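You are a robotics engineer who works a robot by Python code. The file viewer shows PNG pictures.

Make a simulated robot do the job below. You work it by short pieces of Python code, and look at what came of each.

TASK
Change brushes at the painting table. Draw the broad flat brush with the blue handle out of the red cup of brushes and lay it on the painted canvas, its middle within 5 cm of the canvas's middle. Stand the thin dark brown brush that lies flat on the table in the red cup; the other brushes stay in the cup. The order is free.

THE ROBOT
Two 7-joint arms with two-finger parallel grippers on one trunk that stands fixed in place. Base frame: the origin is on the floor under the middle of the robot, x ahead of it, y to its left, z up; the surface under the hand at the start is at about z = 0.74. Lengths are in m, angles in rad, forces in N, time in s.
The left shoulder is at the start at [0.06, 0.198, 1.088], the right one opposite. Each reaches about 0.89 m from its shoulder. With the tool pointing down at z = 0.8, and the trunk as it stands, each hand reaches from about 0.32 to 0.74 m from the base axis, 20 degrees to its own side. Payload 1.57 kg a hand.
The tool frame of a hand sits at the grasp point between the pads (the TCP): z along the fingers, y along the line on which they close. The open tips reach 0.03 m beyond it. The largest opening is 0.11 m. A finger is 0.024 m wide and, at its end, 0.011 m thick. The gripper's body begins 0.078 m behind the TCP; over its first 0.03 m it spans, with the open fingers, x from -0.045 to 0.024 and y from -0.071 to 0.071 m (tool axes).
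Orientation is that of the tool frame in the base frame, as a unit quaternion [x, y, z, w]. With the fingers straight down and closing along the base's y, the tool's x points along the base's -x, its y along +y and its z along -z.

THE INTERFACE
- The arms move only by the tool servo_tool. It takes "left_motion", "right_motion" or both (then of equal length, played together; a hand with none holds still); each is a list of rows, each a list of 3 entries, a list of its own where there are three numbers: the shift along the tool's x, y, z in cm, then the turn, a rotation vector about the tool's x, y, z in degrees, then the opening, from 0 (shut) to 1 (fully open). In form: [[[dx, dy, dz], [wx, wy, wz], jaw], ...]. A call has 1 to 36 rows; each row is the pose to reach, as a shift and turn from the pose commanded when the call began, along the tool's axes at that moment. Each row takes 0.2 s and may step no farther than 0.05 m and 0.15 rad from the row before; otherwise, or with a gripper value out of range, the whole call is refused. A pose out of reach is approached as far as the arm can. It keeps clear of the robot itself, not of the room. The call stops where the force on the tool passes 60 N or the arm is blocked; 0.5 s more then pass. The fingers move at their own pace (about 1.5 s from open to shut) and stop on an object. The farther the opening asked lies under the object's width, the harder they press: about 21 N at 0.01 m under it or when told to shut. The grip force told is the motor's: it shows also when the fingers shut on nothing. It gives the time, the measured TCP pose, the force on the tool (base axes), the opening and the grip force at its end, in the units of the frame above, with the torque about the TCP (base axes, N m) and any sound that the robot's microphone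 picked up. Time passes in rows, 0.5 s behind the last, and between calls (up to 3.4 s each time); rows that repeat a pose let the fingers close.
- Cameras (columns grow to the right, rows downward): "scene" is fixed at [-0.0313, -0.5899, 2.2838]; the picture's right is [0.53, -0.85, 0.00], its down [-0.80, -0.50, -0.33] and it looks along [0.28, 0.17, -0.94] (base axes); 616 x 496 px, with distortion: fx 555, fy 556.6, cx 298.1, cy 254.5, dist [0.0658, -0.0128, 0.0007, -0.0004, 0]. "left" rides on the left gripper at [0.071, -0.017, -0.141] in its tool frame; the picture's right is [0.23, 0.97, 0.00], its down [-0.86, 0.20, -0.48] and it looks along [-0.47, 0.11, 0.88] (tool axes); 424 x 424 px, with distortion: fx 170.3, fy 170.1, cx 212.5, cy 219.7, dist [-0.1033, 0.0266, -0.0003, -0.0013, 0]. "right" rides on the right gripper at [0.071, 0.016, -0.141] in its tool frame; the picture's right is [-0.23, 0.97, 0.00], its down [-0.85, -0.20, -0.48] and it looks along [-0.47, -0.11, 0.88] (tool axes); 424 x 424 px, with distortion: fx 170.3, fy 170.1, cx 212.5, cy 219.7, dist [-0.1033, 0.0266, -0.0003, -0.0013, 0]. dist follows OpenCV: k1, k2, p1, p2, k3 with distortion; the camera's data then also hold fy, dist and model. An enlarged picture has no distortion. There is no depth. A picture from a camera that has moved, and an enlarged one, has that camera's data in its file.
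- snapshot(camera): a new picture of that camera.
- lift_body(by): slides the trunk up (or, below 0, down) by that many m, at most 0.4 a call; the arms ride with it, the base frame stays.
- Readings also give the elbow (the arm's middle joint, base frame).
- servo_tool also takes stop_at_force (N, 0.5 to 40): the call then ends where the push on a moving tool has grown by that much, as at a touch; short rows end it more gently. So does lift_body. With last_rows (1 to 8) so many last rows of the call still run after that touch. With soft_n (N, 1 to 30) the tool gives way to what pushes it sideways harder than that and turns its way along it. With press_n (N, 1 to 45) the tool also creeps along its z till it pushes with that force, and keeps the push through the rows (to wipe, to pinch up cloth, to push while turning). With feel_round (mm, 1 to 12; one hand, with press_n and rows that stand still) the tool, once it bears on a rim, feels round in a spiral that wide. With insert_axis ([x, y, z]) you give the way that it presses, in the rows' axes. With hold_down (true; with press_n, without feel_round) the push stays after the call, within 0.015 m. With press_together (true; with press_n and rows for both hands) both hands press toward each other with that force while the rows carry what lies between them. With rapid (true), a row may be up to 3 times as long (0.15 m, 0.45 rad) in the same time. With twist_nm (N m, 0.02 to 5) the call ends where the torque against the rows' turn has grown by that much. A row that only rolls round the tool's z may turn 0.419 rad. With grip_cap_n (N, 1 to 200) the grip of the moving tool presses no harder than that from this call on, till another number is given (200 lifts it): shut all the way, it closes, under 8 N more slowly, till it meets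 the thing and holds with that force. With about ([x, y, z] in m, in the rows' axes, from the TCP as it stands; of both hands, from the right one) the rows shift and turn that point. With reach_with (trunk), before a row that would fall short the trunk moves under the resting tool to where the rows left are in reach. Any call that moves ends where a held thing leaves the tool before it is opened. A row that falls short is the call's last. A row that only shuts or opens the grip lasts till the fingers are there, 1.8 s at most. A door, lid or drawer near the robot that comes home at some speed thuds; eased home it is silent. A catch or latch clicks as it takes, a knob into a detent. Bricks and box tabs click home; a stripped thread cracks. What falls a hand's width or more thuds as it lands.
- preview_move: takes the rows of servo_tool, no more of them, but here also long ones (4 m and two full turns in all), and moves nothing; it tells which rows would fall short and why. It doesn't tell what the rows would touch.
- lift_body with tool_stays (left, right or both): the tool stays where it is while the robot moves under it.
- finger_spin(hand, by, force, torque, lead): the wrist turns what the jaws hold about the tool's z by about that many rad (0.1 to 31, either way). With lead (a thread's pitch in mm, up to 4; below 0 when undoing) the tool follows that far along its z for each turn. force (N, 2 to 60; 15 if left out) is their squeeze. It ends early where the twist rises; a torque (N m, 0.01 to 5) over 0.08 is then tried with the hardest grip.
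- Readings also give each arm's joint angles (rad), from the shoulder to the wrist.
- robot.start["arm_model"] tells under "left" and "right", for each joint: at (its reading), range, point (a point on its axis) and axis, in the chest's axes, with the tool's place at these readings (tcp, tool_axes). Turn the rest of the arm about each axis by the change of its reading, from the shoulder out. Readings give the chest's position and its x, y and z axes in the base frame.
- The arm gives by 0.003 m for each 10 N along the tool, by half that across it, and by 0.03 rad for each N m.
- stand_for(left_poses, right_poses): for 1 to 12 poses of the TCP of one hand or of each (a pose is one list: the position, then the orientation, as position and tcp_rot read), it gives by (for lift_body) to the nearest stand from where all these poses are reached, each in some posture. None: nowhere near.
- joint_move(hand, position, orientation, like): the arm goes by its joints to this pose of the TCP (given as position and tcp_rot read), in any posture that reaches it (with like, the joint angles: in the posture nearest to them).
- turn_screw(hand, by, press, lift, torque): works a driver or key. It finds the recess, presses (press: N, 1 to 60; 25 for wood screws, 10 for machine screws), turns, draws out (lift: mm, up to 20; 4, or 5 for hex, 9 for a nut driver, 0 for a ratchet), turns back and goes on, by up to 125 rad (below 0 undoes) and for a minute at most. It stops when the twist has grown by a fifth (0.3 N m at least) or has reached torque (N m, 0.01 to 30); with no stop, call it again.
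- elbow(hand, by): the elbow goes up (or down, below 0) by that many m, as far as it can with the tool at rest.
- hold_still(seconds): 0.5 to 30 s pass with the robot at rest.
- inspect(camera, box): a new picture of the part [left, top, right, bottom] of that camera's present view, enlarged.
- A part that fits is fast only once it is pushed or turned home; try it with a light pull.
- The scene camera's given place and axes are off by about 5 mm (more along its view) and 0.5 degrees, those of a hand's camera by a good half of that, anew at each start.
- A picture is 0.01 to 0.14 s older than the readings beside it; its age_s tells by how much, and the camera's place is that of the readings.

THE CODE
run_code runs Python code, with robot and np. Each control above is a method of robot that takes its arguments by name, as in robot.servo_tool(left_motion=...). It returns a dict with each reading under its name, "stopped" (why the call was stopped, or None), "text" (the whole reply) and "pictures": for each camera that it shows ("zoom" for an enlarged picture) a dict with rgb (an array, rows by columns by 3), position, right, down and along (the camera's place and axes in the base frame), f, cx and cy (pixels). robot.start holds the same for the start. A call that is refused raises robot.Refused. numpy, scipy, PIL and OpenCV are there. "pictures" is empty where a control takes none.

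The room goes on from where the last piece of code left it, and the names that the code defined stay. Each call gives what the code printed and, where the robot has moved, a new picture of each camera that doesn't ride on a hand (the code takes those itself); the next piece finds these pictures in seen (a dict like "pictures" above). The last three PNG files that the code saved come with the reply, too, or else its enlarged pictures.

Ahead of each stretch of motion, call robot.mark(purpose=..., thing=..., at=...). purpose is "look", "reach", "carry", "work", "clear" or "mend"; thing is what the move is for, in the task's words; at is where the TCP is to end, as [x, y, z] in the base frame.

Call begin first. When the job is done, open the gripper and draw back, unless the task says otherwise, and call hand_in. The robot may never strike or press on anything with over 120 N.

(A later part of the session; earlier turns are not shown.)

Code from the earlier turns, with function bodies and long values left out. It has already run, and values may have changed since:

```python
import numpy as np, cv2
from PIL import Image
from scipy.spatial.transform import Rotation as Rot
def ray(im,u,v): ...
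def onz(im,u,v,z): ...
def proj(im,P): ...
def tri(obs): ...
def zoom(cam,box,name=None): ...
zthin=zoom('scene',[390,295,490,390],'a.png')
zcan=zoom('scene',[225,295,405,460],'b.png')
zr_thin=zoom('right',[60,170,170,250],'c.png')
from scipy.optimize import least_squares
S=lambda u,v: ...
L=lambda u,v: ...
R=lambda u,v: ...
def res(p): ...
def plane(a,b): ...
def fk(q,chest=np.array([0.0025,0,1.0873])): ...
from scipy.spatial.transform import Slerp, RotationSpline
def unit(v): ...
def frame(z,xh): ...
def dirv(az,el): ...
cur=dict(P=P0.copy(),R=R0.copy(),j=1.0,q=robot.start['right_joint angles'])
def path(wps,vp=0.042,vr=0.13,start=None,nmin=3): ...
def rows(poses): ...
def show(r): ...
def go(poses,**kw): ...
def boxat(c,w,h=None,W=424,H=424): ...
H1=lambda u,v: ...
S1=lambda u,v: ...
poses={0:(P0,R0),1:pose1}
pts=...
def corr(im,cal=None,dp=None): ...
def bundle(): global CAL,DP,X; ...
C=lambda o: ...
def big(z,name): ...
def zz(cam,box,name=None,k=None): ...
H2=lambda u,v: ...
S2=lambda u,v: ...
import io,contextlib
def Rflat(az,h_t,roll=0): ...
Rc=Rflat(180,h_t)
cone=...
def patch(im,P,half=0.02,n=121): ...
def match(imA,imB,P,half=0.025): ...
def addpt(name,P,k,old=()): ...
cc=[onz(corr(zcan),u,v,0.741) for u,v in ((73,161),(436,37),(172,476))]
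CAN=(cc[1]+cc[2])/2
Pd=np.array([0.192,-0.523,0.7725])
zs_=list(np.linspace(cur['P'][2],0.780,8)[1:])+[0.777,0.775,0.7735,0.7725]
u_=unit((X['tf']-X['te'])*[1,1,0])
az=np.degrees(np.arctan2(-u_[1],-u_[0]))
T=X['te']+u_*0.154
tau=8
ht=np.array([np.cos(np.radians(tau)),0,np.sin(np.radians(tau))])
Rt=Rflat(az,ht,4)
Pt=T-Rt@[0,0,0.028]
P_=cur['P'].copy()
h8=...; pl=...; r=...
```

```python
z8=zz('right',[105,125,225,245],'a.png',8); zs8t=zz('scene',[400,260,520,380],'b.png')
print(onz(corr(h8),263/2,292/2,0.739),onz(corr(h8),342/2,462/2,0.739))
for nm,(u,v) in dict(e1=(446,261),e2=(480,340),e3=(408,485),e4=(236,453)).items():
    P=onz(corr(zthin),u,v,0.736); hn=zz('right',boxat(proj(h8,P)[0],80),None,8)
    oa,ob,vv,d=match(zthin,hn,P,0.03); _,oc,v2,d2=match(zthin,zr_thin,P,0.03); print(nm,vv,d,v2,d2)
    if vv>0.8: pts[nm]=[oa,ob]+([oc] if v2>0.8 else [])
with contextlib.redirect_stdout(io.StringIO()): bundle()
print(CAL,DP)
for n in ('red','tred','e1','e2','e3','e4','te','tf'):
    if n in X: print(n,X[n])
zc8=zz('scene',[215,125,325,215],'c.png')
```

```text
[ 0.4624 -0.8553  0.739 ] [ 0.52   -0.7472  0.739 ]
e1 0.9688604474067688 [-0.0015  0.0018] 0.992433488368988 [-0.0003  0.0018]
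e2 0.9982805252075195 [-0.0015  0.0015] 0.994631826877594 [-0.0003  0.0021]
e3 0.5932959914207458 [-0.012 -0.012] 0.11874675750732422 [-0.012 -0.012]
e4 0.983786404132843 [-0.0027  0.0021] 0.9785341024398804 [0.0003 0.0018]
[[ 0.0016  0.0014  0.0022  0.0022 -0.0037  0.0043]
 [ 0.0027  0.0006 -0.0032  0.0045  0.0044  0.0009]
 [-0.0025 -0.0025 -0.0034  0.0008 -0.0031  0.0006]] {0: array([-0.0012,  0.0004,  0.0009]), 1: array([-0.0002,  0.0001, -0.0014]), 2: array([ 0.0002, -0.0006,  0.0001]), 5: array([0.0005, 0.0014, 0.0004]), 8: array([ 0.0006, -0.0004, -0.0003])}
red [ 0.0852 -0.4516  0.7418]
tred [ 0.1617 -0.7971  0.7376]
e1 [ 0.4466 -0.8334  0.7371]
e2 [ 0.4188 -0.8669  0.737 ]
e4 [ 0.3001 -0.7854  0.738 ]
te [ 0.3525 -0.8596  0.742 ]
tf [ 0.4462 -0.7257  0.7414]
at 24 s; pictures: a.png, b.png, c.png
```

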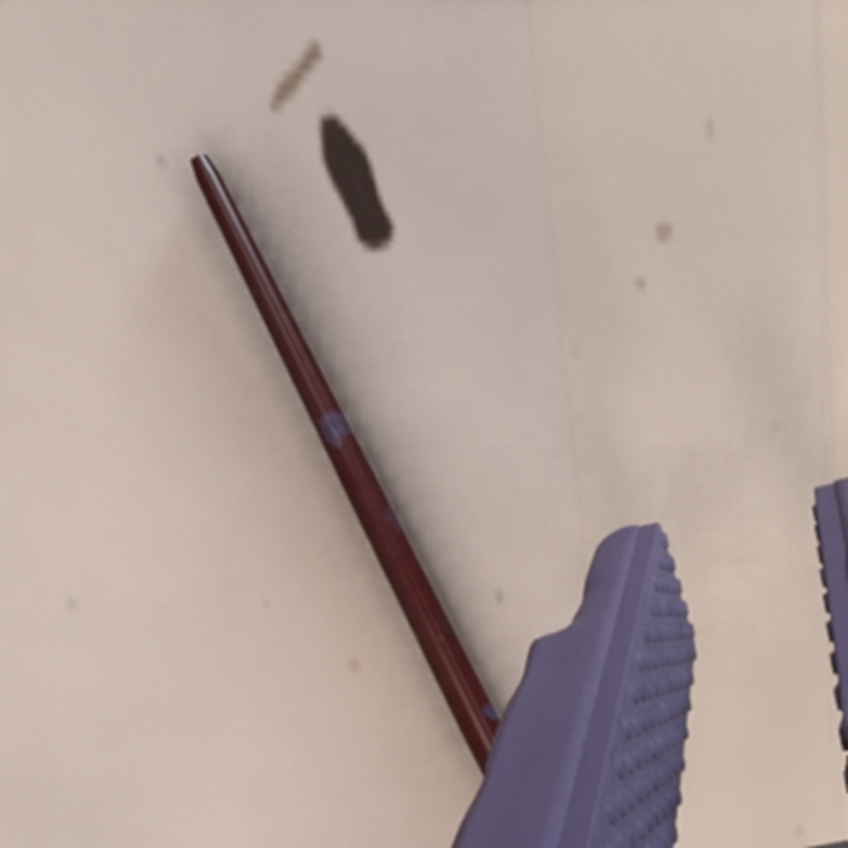

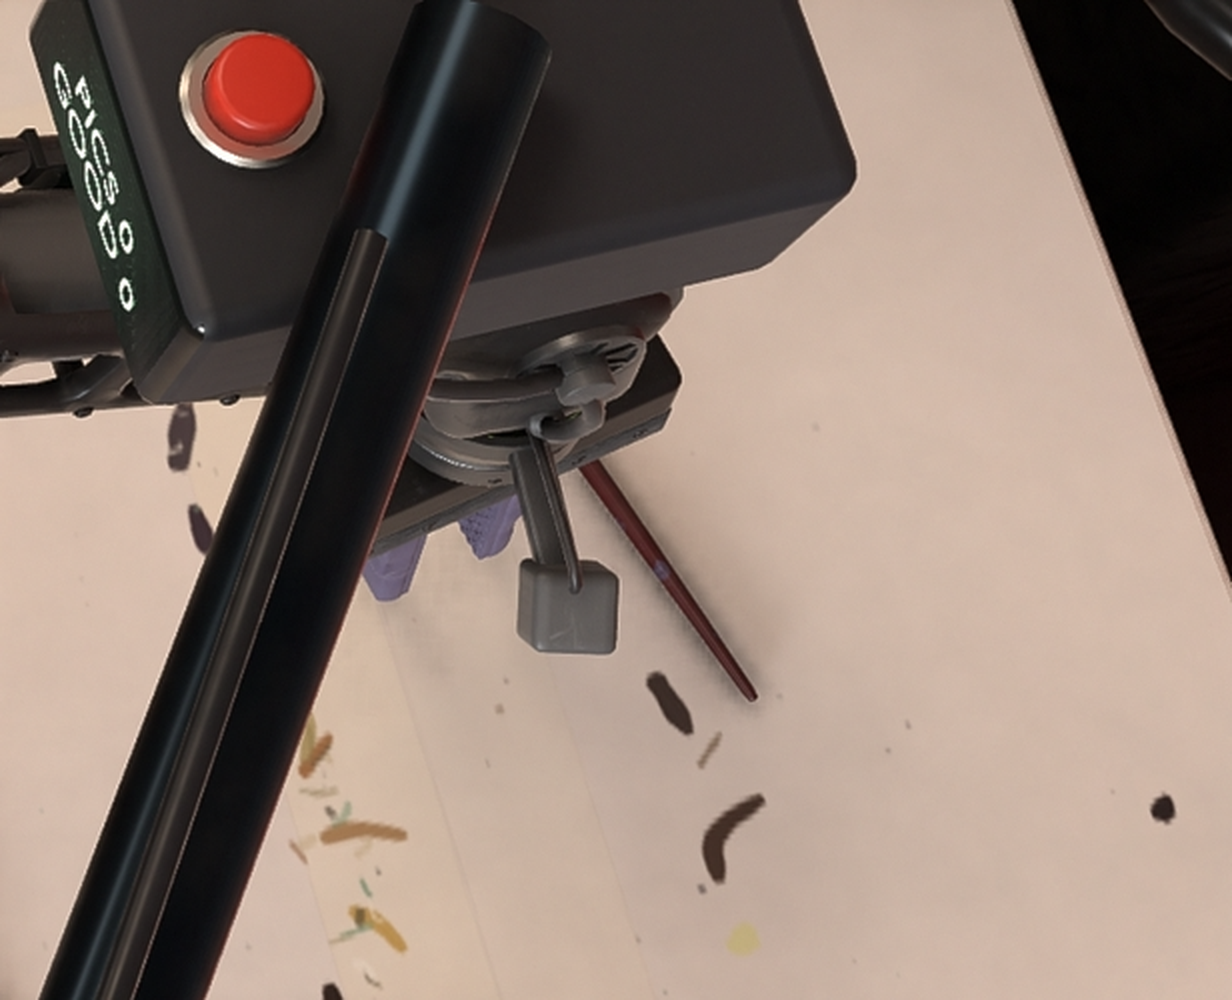

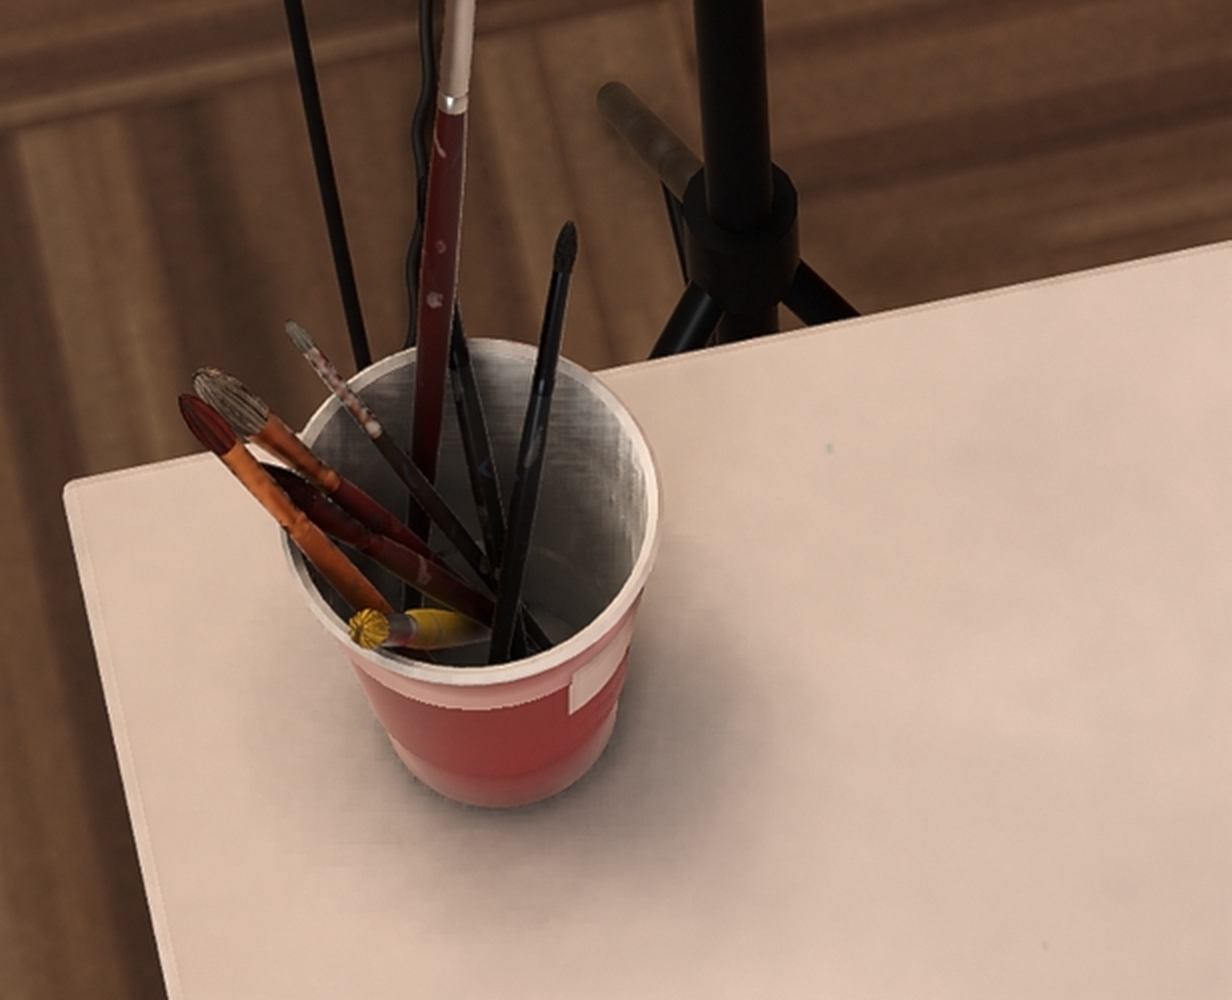

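```python
ZT=0.7372
E,e=tri([(corr(z8),199/2,158/2),(corr(zs8t),753/2,698/2)]); Sp,e2=tri([(corr(z8),335/2,428/2),(corr(zs8t),661/2,571/2)]); print(E,e,Sp,e2)
E=onz(corr(z8),199/2,158/2,ZT+0.004); M=onz(corr(z8),470/2,697/2,ZT+0.004); u_=unit(M-E); az=np.degrees(np.arctan2(-u_[1],-u_[0]))
T=E+u_*0.153; print(E,M,az,T,z8['f'],np.linalg.norm(onz(corr(z8),423/2,646/2,ZT+.004)-onz(corr(z8),456/2,629/2,ZT+.004)))
for tau in (8,12,16):
  ht=np.array([np.cos(np.radians(tau)),0,np.sin(np.radians(tau))])
  for sg in (7,8,9,10,11):
    Rt=Rflat(az,ht,sg); Pt=T-Rt@[0,0,0.0295]; w=Pt-0.243*Rt[:,2]
    pl=path([(Pt+[0,0,0.02],Rt,0.17),(Pt,Rt,0.17)])
    print(tau,sg,np.linalg.norm(w-[0.060,-0.199,1.0876]).round(4),robot.preview_move(right_motion=rows(pl))['text'][:200])
```

```text
[ 0.4616 -0.8552  0.742 ] [0.0, 0.0] [ 0.4841 -0.8101  0.7423] [0.0005, 0.0005]
[ 0.4619 -0.8556  0.7412] [ 0.5119 -0.7572  0.7412] -116.95374844042567 [ 0.5312 -0.7192  0.7412] 565.5 0.008403025076771728
8 7 0.6628 right hand would fall short: row 3, 4, 5 (row 3: the arm is stretched; short by 0.024 m and 0.035 rad; no clear posture reaches the last pose from here; it does with the tool turned by [-0.244, -0.454
8 8 0.6584 right hand would fall short: row 3, 4, 5 (row 3: the arm is stretched; short by 0.02 m and 0.035 rad; no clear posture reaches the last pose from here; it does with the tool turned by [-0.244, -0.454,
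8 9 0.6542 right hand would fall short: row 3, 4, 5 (row 3: the arm is stretched; short by 0.011 m and 0.017 rad; the last pose is in reach with the trunk moved by -0.05 m; with reach_with the robot looks for a 
8 10 0.6499 every row is in reach
8 11 0.6457 every row is in reach
12 7 0.6578 right hand would fall short: row 3, 4, 5 (row 3: the arm is stretched; short by 0.019 m and 0.035 rad; no clear posture reaches the last pose from here; it does with the tool turned by [-0.122, -0.227
12 8 0.6535 right hand would fall short: row 3, 4, 5 (row 3: the arm is stretched; short by 0.01 m and 0.017 rad; the last pose is in reach with the trunk moved by -0.05 m; with reach_with the robot looks for a p
12 9 0.6492 every row is in reach
12 10 0.645 every row is in reach
12 11 0.6408 every row is in reach
16 7 0.6537 right hand would fall short: row 3, 4, 5 (row 3: the arm is stretched; short by 0.011 m and 0.017 rad; the last pose is in reach with the trunk moved by -0.05 m; with reach_with the robot looks for a 
16 8 0.6495 every row is in reach
16 9 0.6453 every row is in reach
16 10 0.6411 every row is in reach
16 11 0.6369 every row is in reach
at 24 s; pictures: scene
```

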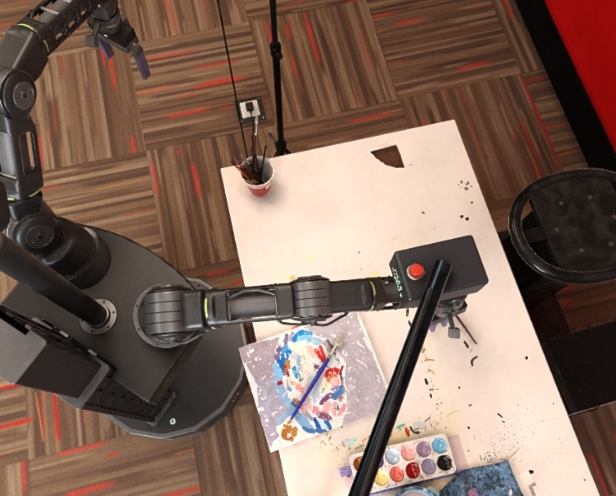

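```python
tau=12; ht=np.array([np.cos(np.radians(tau)),0,np.sin(np.radians(tau))]); Rt=Rflat(az,ht,11.2)
T=E+u_*0.150; T[2]=ZT+0.0045; Pt=T-Rt@[0,0,0.030]
low=min((Pt+Rt@[x,y,0.03])[2] for x in (-0.0112,0.0112) for y in (-0.016,0.016)); print(Pt,low)
robot.mark(purpose='reach',thing='thin dark brown brush',at=Pt.round(3).tolist())
r=go(path([(Pt+[0,0,0.02],Rt,0.16)],vp=0.025)); poses[9]=(cur['Pm'].copy(),cur['Rm'].copy())
h9=zz('right',None,'a.png',9); z9=zz('right',[160,150,260,250],'b.png',9); zs9=zz('scene',[400,260,520,380],'c.png')
```

```text
[ 0.5276 -0.7137  0.7705] 0.7363079874768718
{'stopped': None, 'time': 25.1, 'right_position': [0.5291, -0.7143, 0.7928], 'right_tcp_rot': [-0.51, 0.849, -0.135, -0.038], 'right_ft_force': [-0.6, -0.9, -0.5], 'right_moment': [-0.01, 0.0, 0.0], 'right_width': 0.0192, 'right_gripper_force': 0.0, 'right_joint angles': [0.775, 1.126, -0.019, 0.559, -0.426, 0.986, -1.721], 'right_elbow': [0.2677, -0.4278, 1.1132], 'chest position': [0.0023, -0.0016, 1.0888]}
  > right joints allow a turn about the tool's z of: [4.887, -1.396]
err mm [ 1.4683 -0.5829  2.3144] deg [0.2068 0.1486 0.1091]
at 25 s; pictures: scene, a.png, b.png, c.png
```

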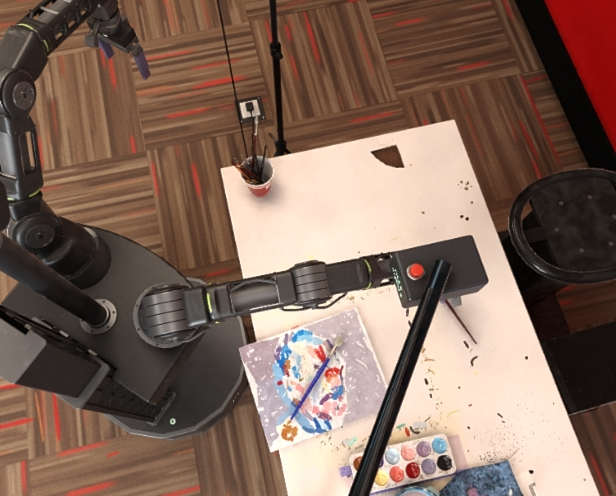

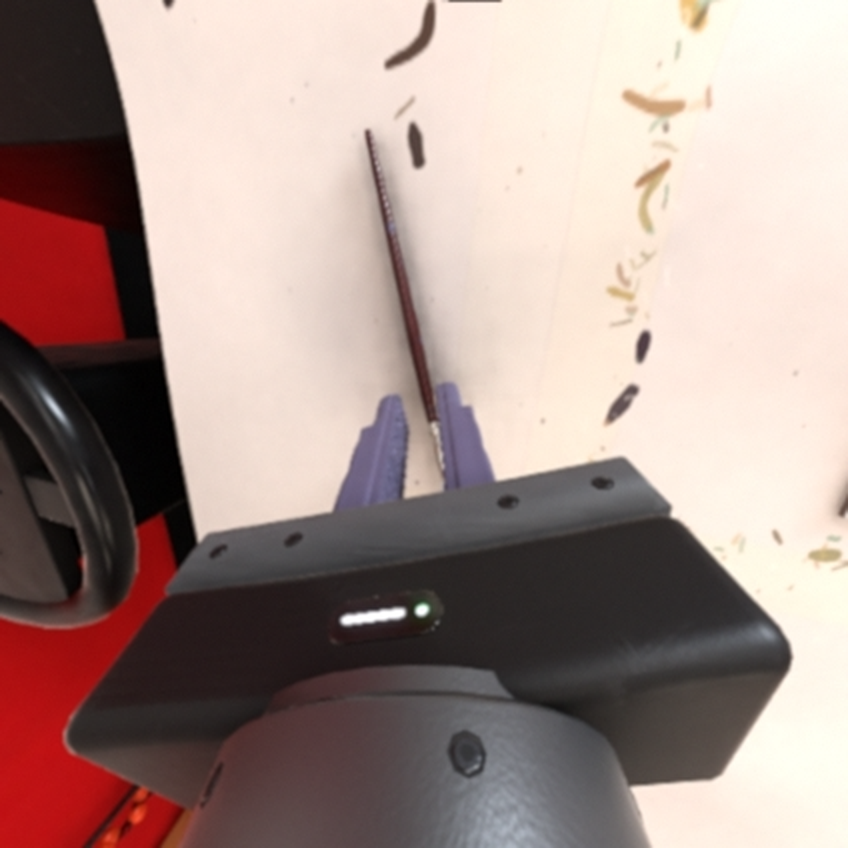

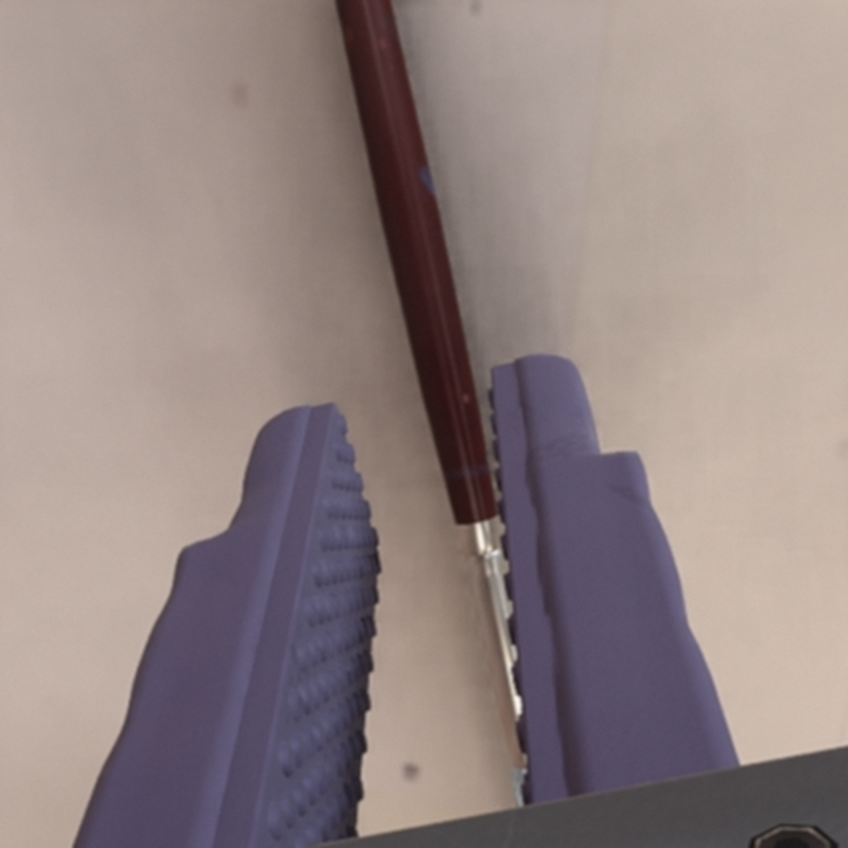

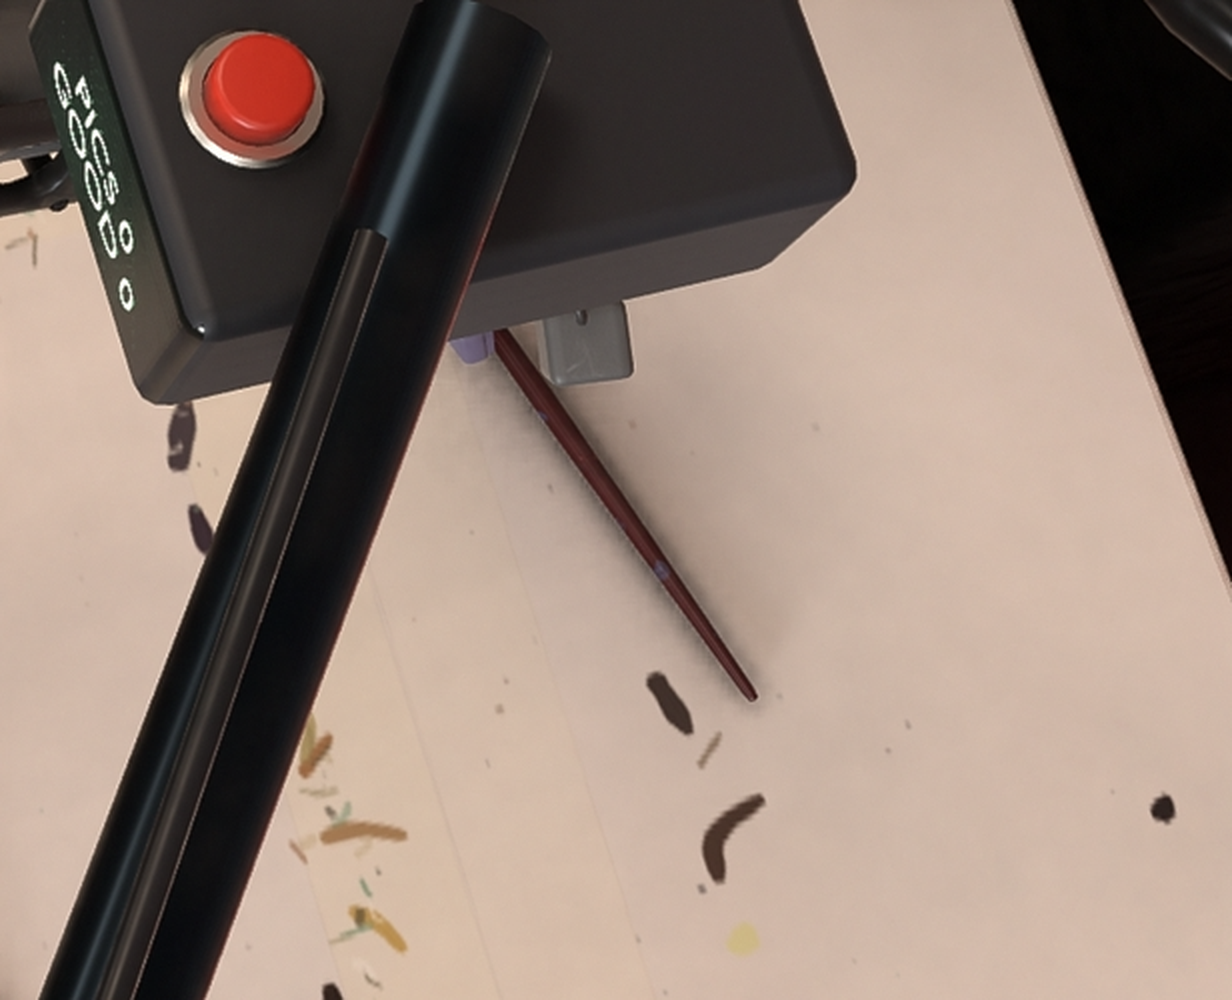

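```python
F=onz(corr(z9),476/2,521/2,ZT+0.0042); E2=onz(corr(h9),367/2,130/2,ZT+0.0045); print(F,E2,np.linalg.norm(F-E2))
Pm,Rm=poses[9]; dz=Pt[2]-Pm[2]
ft=Rm.T@(F-(Pm+[0,0,dz])); et=Rm.T@(E2-(Pm+[0,0,dz])); print(ft,et)
yh=unit(Rt[:,1]*[1,1,0]-(Rt[:,1]@u_)*u_)
Pd=cur['P']+[0,0,dz]+yh*ft[1]; print(Pd,Pt)
if abs(ft[1])<0.004:
    P_=cur['P'].copy()
    pl=[(np.array([Pd[0],Pd[1],Pd[2]+h]),Rt,0.135) for h in (0.017,0.012,0.008,0.005,0.0035,0.002,0.001,0,-0.001,-0.002,-0.003)]
    r=go(pl,stop_at_force=3.0)
    z10=zz('right',[160,150,260,250],'b.png'); h10=zz('right',None,'a.png')
```

```text
[ 0.5358 -0.7107  0.7414] [ 0.4606 -0.8561  0.7417] 0.1637072241161627
[-0.0122  0.0013  0.0275] [0.1482 0.0026 0.0606]
[ 0.5265 -0.7131  0.7682] [ 0.5276 -0.7137  0.7705]
{'stopped': "stopped in row 7 (right hand): the force on the tool changed by as much as was asked; the commanded pose now lies on the row's line, as far along as the tool got", 'time': 27.0, 'right_position': [0.5254, -0.7144, 0.7751], 'right_tcp_rot': [-0.509, 0.849, -0.138, -0.038], 'right_ft_force': [0.0, 0.0, 1.6], 'right_moment': [0.02, 0.02, -0.02], 'right_width': 0.0154, 'right_gripper_force': 0.4, 'right_joint angles': [0.78, 1.143, -0.026, 0.579, -0.431, 0.941, -1.709], 'right_elbow': [0.2673, -0.4248, 1.1069], 'chest position': [0.0021, -0.0015, 1.0888]}
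  > right joints allow a turn about the tool's z of: [4.887, -1.396]
  > stopped in row 7 (right hand): the force on the tool changed by as much as was asked; the commanded pose now lies on the row's line, as far along as the tool got
err mm [-1.0638 -1.2768  9.9289] deg [-0.0894 -0.042   0.0248]
at 27 s; pictures: scene, b.png, a.png
```

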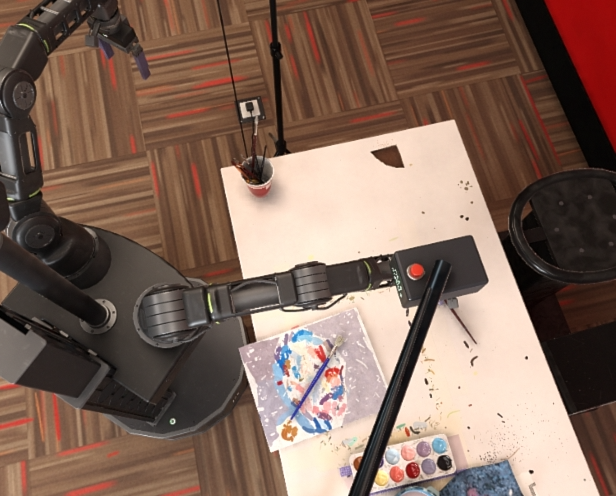

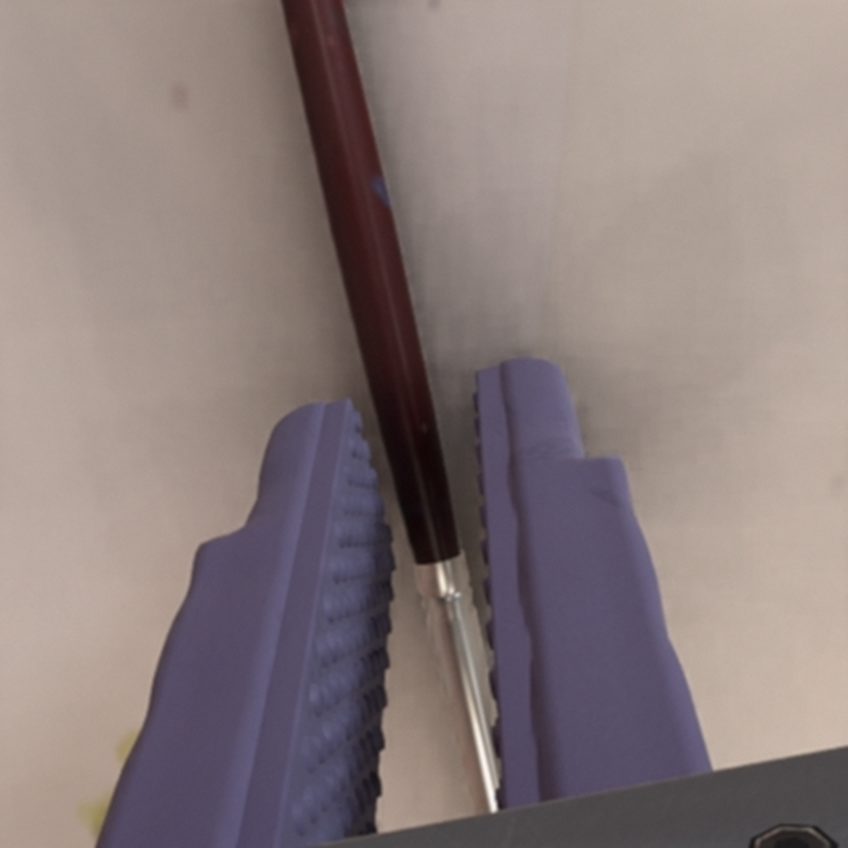

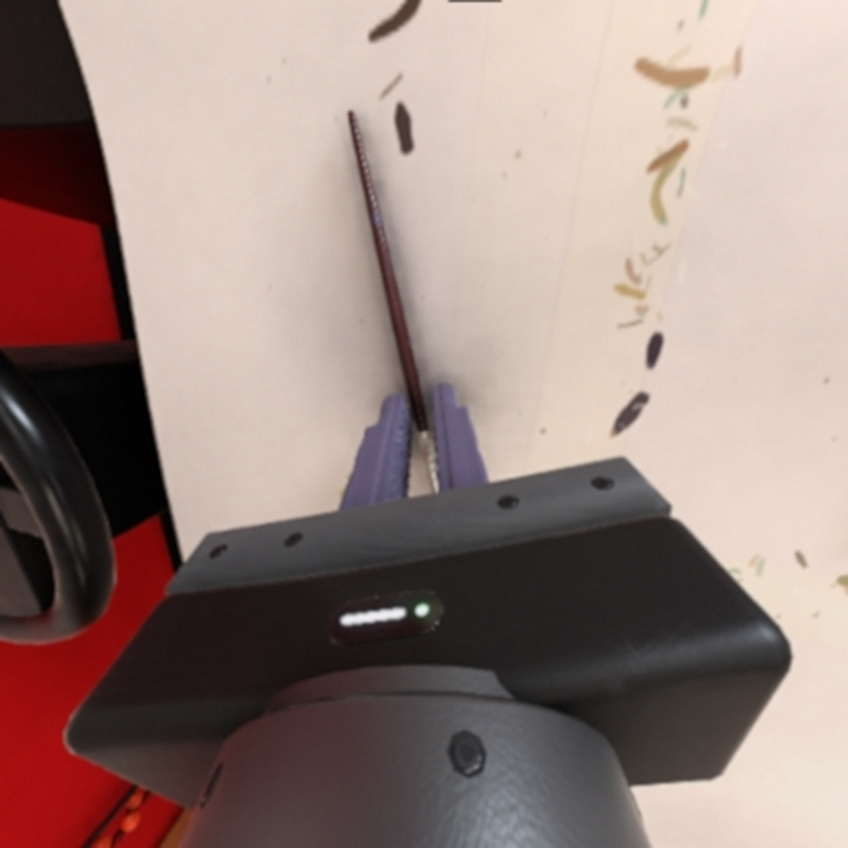

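```python
cur['P']=np.array([Pd[0],Pd[1],0.7735]); cur['R']=Rt.copy(); P_=cur['P'].copy()
r=go([(P_+[0,0,-0.0012],Rt,0.135),(P_+[0,0,-0.0012],Rt,0.0)],grip_cap_n=15)
z11=zz('right',[160,150,260,250],'b.png'); h11=zz('right',None,'a.png')
```

```text
{'stopped': None, 'time': 28.8, 'right_position': [0.5251, -0.7119, 0.7741], 'right_tcp_rot': [-0.509, 0.849, -0.137, -0.038], 'right_ft_force': [-0.3, 0.1, 2.9], 'right_moment': [0.0, 0.04, -0.02], 'right_width': 0.006, 'right_gripper_force': 12.8, 'right_joint angles': [0.78, 1.143, -0.024, 0.585, -0.429, 0.939, -1.709], 'right_elbow': [0.2673, -0.4248, 1.1069], 'chest position': [0.0021, -0.0013, 1.0888]}
  > right joints allow a turn about the tool's z of: [4.887, -1.396]
err mm [-1.3638  1.2232  1.8   ] deg [0.0079 0.0163 0.0205]
at 29 s; pictures: scene, b.png, a.png
```

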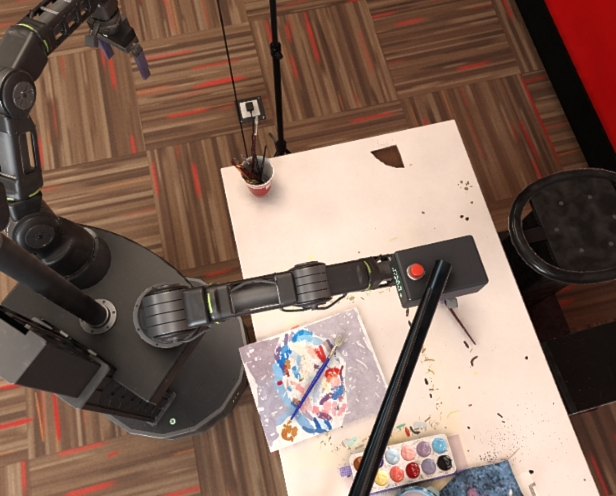

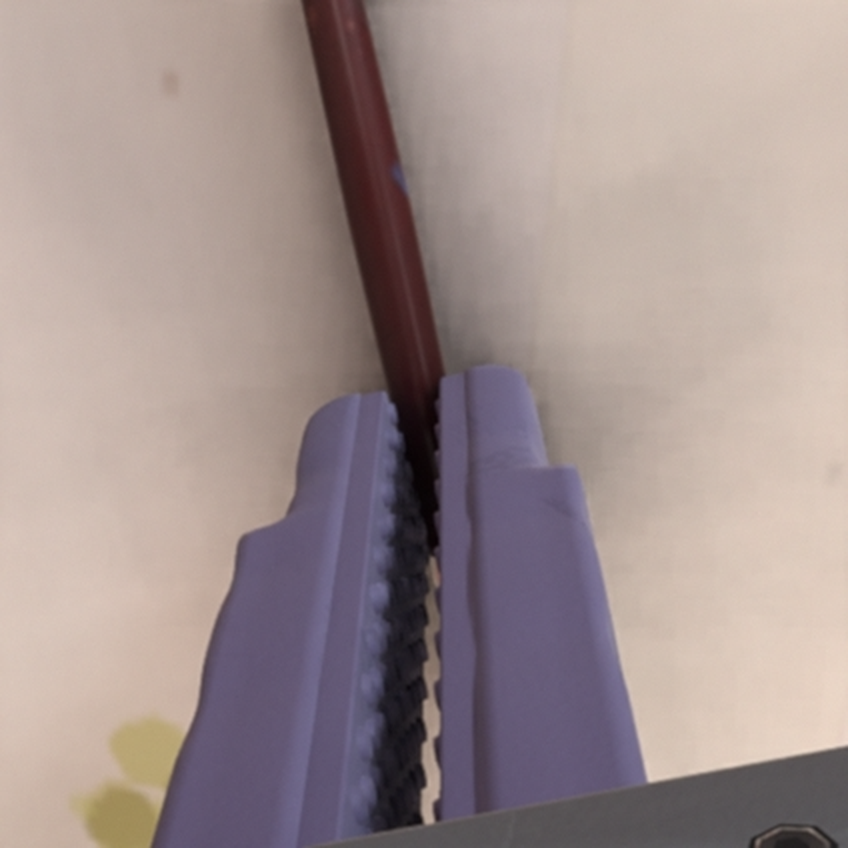

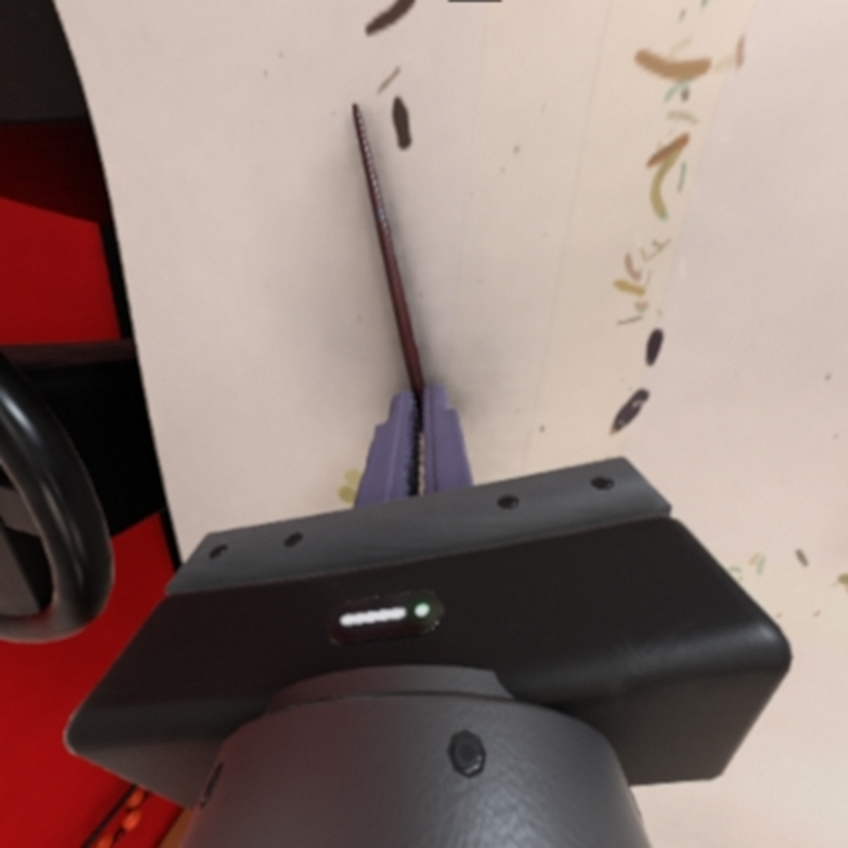

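```python
robot.mark(purpose='carry',thing='thin dark brown brush',at=[0.56,-0.135,0.895])
P_=cur['P'].copy()
r=go([(P_+d,Rt,0.0) for d in np.array([[0,0,0.004],[0,0,0.012],[-0.002,0.003,0.024],[-0.005,0.008,0.034]])])
z12=zz('right',[160,150,260,250],'b.png'); h12=zz('right',None,'a.png')
zc12=zz('scene',[218,135,300,202])
a=zc12['rgb'].astype(float)/255; Image.fromarray((a**0.5*255).astype(np.uint8)).resize((1232,1000),Image.LANCZOS).save('c.png')
```

```text
{'stopped': None, 'time': 30.0, 'right_position': [0.5212, -0.7063, 0.8069], 'right_tcp_rot': [-0.509, 0.849, -0.137, -0.038], 'right_ft_force': [-0.6, -0.5, 0.6], 'right_moment': [0.03, 0.0, 0.0], 'right_width': 0.0061, 'right_gripper_force': 13.1, 'right_joint angles': [0.759, 1.007, -0.035, 0.75, -0.438, 0.916, -1.679], 'right_elbow': [0.2613, -0.4257, 1.1468], 'chest position': [0.0022, -0.0015, 1.0888]}
  > right joints allow a turn about the tool's z of: [5.061, -1.396]
err mm [-0.2638 -1.1768  0.6   ] deg [0.0079 0.0163 0.0205]
at 30 s; pictures: scene, b.png, a.png, c.png
```

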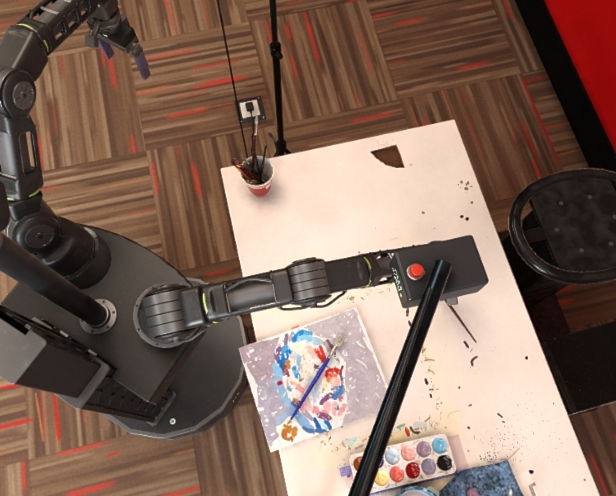

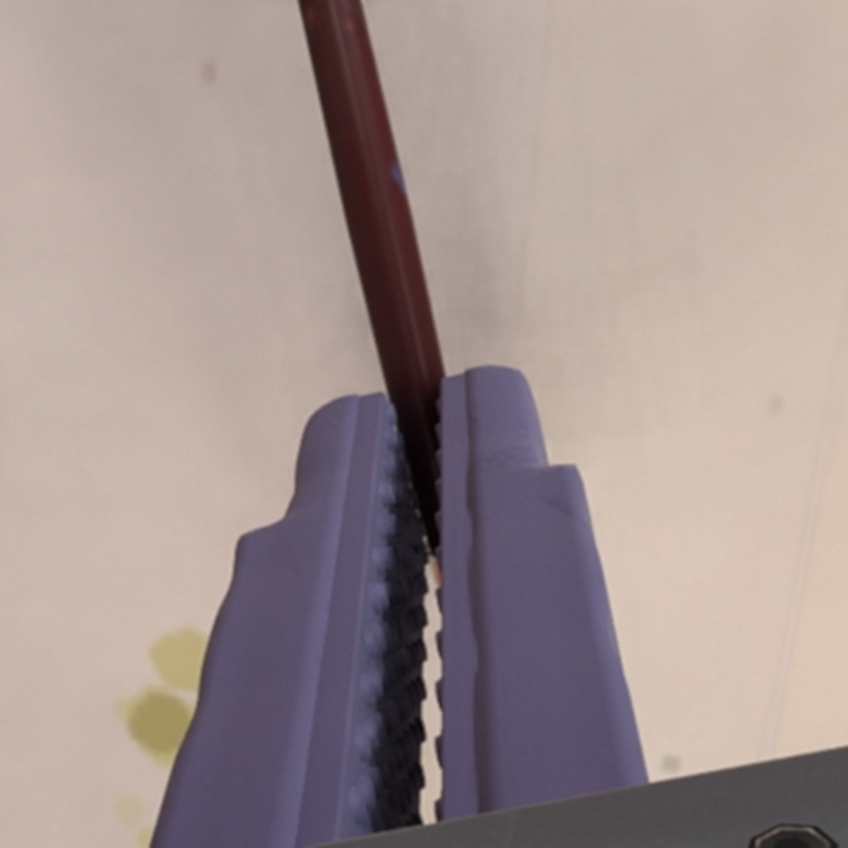

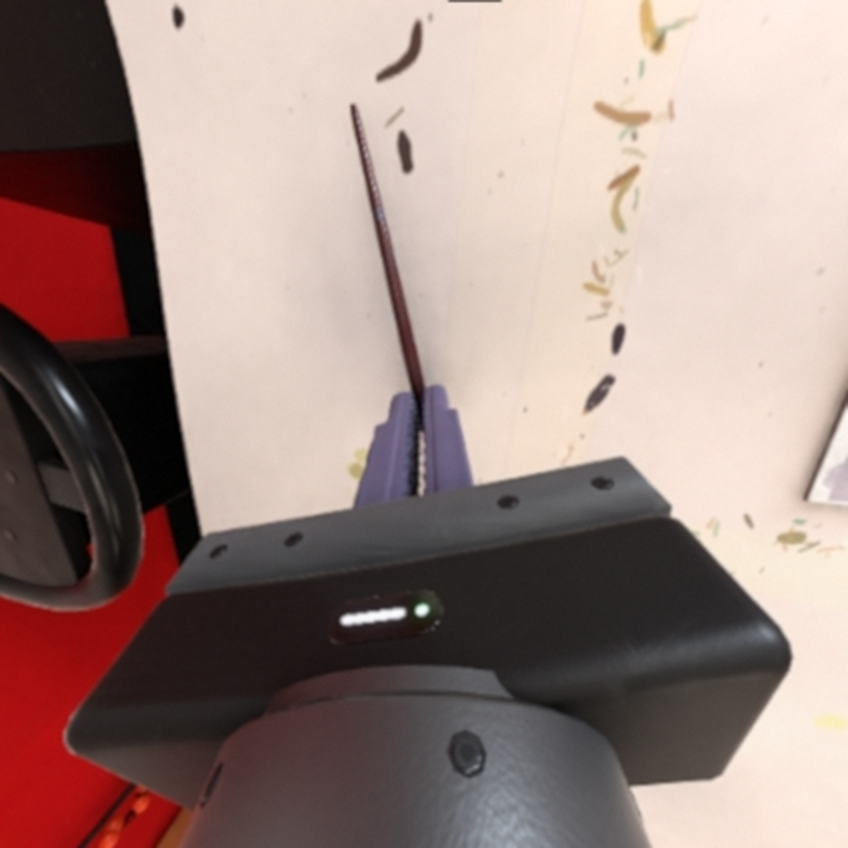

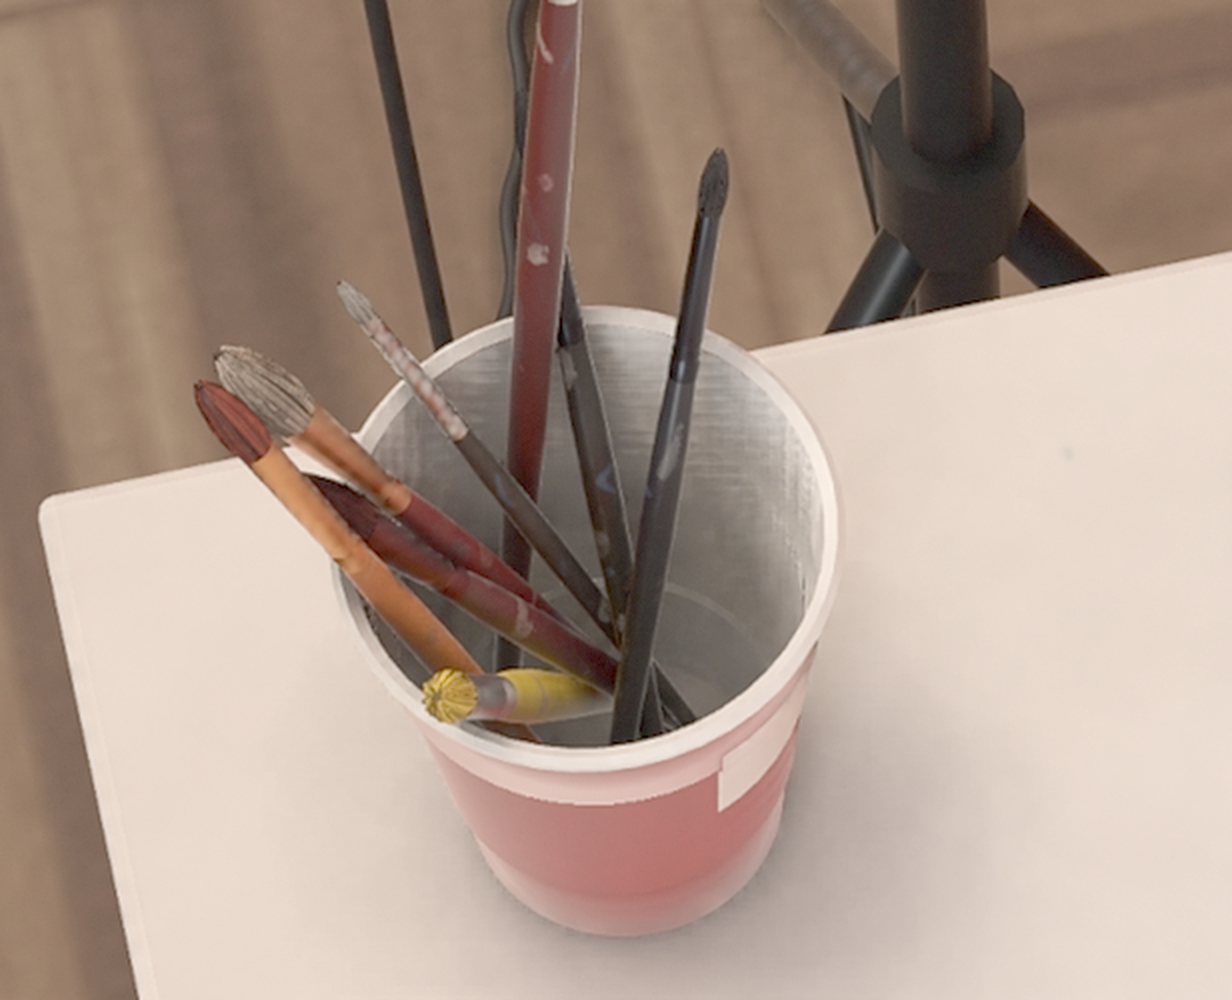

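```python
Z=lambda u,v:(corr(zc12),u/2,v/2)
ZR=0.858
rp=[Z(*p) for p in ((843,540),(820,640),(740,730),(600,772),(460,745),(370,665),(331,570),(400,382),(500,320),(615,306),(760,358),(825,450))]
f=least_squares(lambda p:[np.linalg.norm(onz(*o,ZR)[:2]-p[:2])-p[2] for o in rp],[0.55,-0.08,0.048]); print(f.x,np.abs(f.fun).max()); CC=f.x[:2]
print('floor edge',[ (np.linalg.norm(onz(*Z(*p),0.742)[:2]-CC)).round(4) for p in ((680,591),(730,617),(765,655))])
lines=dict(black=((684,375),(624,740),.0035),black2=((570,340),(653,730),.0035),long=((537,340),(507,670),.0045),small=((440,412),(685,717),.003),fil=((390,490),(545,610),.004),dk=((375,528),(610,677),.0045),org=((370,580),(528,735),.004),yel=((475,697),(610,694),.005))
LN={}
for n,(a,c,rr) in lines.items():
    top=onz(*Z(*a),ZR); p=onz(*Z(*a),0.742); q=onz(*Z(*c),0.742); d=unit(q-p)[:2]; w=p[:2]-CC
    disc=(w@d)**2-w@w+0.027**2; s=-w@d+np.sqrt(max(disc,0)); bot=np.r_[p[:2]+s*d,0.742]
    LN[n]=(top,bot,rr); print(n,(top[:2]-CC)*1000,np.linalg.norm(top[:2]-CC).round(3),(bot[:2]-CC)*1000)
ss=np.linspace(0,1,40)[:,None]
def clear(top,bot):
    A=top+(bot-top)*ss
    return {n:float(np.linalg.norm(A[:,None]-(t+(b_-t)*ss)[None],axis=2).min()-rr) for n,(t,b_,rr) in LN.items()}
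for ph in (-10,-30,-50,-70):
    top=np.r_[CC,ZR]+dirv(ph,0)*0.036; out=[]
    for x in np.arange(-0.024,0.025,0.003):
        for y in np.arange(-0.024,0.025,0.003):
            if np.hypot(x,y)<0.022: out.append((min(clear(top,np.r_[CC+[x,y],0.742]).values()),x,y))
    out.sort(reverse=True); print(ph,(np.array(out[:12])*1000).round(0).tolist())
```

```text
[ 0.5422 -0.0883  0.0496] 0.0010674732533717257
floor edge [np.float64(0.0496), np.float64(0.047), np.float64(0.0434)]
black [38.7856  3.3493] 0.039 [-25.7507  -8.1181]
black2 [33.5967 26.1567] 0.043 [-13.2185 -23.543 ]
long [30.2533 31.5601] 0.044 [-13.2882  24.1707]
small [ 7.4405 38.8055] 0.04 [ 12.7567 -23.7963]
fil [-11.5658  37.6426] 0.039 [ 19.4849 -18.6906]
dk [-19.8374  35.5591] 0.041 [ 20.3007 -17.8012]
org [-29.5543  30.2038] 0.042 [-11.1043 -24.6109]
yel [-39.6553  -0.4914] 0.04 [26.3032  6.0942]
-10 [[5.0, -3.0, -21.0], [5.0, -3.0, -18.0], [5.0, -0.0, -21.0], [4.0, 21.0, -6.0], [4.0, 21.0, -3.0], [4.0, 18.0, -3.0], [4.0, -3.0, -15.0], [3.0, -0.0, -18.0], [3.0, 3.0, -21.0], [3.0, 15.0, -3.0], [3.0, -6.0, -18.0], [3.0, 18.0, -6.0]]
-30 [[6.0, -0.0, -21.0], [5.0, -0.0, -18.0], [5.0, -3.0, -21.0], [5.0, -3.0, -18.0], [5.0, 21.0, -3.0], [4.0, -3.0, -15.0], [4.0, 3.0, -21.0], [4.0, -0.0, -15.0], [4.0, -3.0, -12.0], [3.0, 21.0, -6.0], [3.0, -3.0, -9.0], [3.0, 3.0, -18.0]]
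-50 [[8.0, -0.0, -21.0], [7.0, -0.0, -18.0], [6.0, -0.0, -15.0], [5.0, 3.0, -21.0], [5.0, -3.0, -21.0], [5.0, -0.0, -12.0], [4.0, 3.0, -18.0], [4.0, -3.0, -18.0], [4.0, -0.0, -9.0], [3.0, 3.0, -15.0], [3.0, -3.0, -15.0], [3.0, -0.0, -6.0]]
-70 [[7.0, -0.0, -21.0], [6.0, 3.0, -21.0], [6.0, -0.0, -18.0], [6.0, 3.0, -18.0], [5.0, 3.0, -15.0], [5.0, 3.0, -12.0], [4.0, -3.0, -21.0], [4.0, -0.0, -15.0], [4.0, 3.0, -9.0], [4.0, 3.0, -6.0], [3.0, -0.0, -12.0], [3.0, -3.0, -18.0]]
at 30 s; pictures: none, as the robot has not moved
```

```python
Pm,Rm=cur['Pm'],cur['Rm']
o,d=ray(corr(h12),353/2,104/2); ot=Rm.T@(o-Pm); dt=Rm.T@d
f_t=np.array([-0.0115,0,0.0282])
w=ot-f_t; s=-w@dt+np.sqrt((w@dt)**2-w@w+0.163**2); e_t=ot+s*dt; print(e_t)
ht=unit(e_t-f_t); print(ht)
bot=np.r_[CC+[0,-0.016],0.742]; top=np.r_[CC,ZR]+dirv(-50,0)*0.036; bb=unit(top-bot); print(bot,top,bb)
def Rins(bb,ht,aza):
    yb=unit(np.cross(dirv(aza,0),-bb)); A=np.stack([-bb,yb,np.cross(-bb,yb)],1)
    yt=unit(np.cross([0,0,1],ht)); Bt=np.stack([ht,yt,np.cross(ht,yt)],1); return A@Bt.T
for aza in (20,30,40,50):
    Ri=Rins(bb,ht,aza); Pfin=bot-Ri@e_t; Pabove=Pfin+bb*0.14
    Rm_=Slerp([0,1],Rot.from_matrix([Rt,Ri]))
    pl=path([(np.array([0.53,-0.47,0.91]),Rm_(0.5).as_matrix(),0),(Pabove+[-0.012,-0.085,-0.004],Rm_(0.95).as_matrix(),0),(Pabove,Ri,0)],vp=0.03,vr=0.1)
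    print(aza,len(pl),Ri[:,2],Ri[:,1],Pfin,robot.preview_move(right_motion=rows(pl+[(Pfin+bb*k,Ri,0) for k in (0.105,0.07,0.035,0)]+[(Pfin-Ri[:,2]*k,Ri,0.3) for k in (0.03,0.06)]))['text'])
```

```text
[0.1476 0.003  0.0634]
[0.9763 0.0187 0.2158]
[ 0.5422 -0.1043  0.742 ] [ 0.5653 -0.1159  0.858 ] [ 0.1947 -0.0974  0.976 ]
20 23 [ 0.8572  0.3732 -0.3549] [-0.345   0.9278  0.1423] [ 0.5453 -0.1307  0.9005] right hand would fall short: row 29 (row 29: joint 4, 7 at its end (1 is at the shoulder); short by 0.017 m and 0.0 rad; the last pose is in reach with the trunk moved by 0.05 m; with reach_with the robot looks for a place from which the rows are in reach)
30 23 [ 0.7868  0.5243 -0.3258] [-0.4986  0.8509  0.1653] [ 0.5475 -0.1354  0.8996] every row is in reach
40 23 [ 0.6923  0.6593 -0.2934] [-0.6364  0.7495  0.1826] [ 0.5505 -0.1395  0.8986] every row is in reach
50 23 [ 0.5768  0.7748 -0.2589] [-0.7547  0.6267  0.194 ] [ 0.554  -0.143   0.8975] every row is in reach
at 30 s; pictures: scene
```

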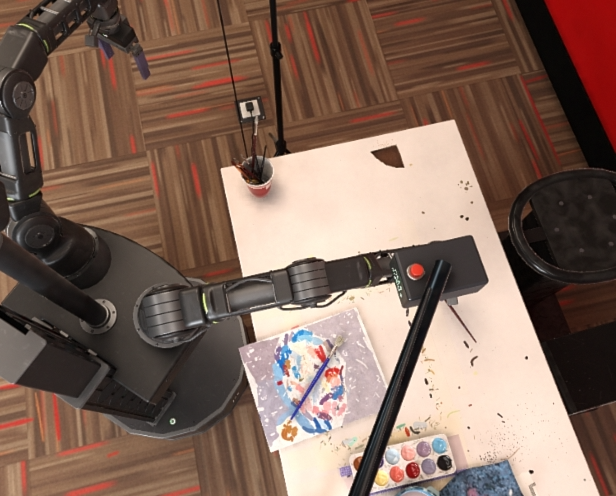

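```python
Ri=Rins(bb,ht,45); Pfin=bot-Ri@e_t; Pabove=Pfin+bb*0.138
Rm_=Slerp([0,1],Rot.from_matrix([Rt,Ri]))
pl=path([(np.array([0.53,-0.47,0.885]),Rm_(0.5).as_matrix(),0),(Pabove+[-0.012,-0.085,-0.004],Rm_(0.95).as_matrix(),0),(Pabove,Ri,0)],vp=0.028,vr=0.1)
dm=min(np.linalg.norm(cone-(P-Rm[:,2]*0.243),axis=1).min() for P,Rm,j in pl); zmin=min((P+Rm@e_t)[2] for P,Rm,j in pl); print(len(pl),dm,zmin,[(P+Rm@e_t).round(3).tolist() for P,Rm,j in pl[-6:]])
t=robot.preview_move(right_motion=rows(pl+[(Pfin+bb*k,Ri,0) for k in (0.105,0.07,0.035,0)]))['text']; print(t)
if dm>0.1 and zmin>0.76 and t.startswith('every'):
    robot.mark(purpose='carry',thing='thin dark brown brush',at=Pfin.round(3).tolist())
    r=go(pl); poses[13]=(cur['Pm'].copy(),cur['Rm'].copy())
    h13=zz('right',None,'a.png',13); z13=zz('right',[130,0,300,170],'b.png',13); zs13=zz('scene',[215,115,325,205],'c.png')
```

```text
24 0.07161579888994739 0.7496473433776226 [[0.543, -0.249, 0.865], [0.552, -0.211, 0.871], [0.558, -0.18, 0.874], [0.564, -0.149, 0.876], [0.567, -0.128, 0.876], [0.569, -0.118, 0.877]]
every row is in reach
at 30 s; pictures: scene
```

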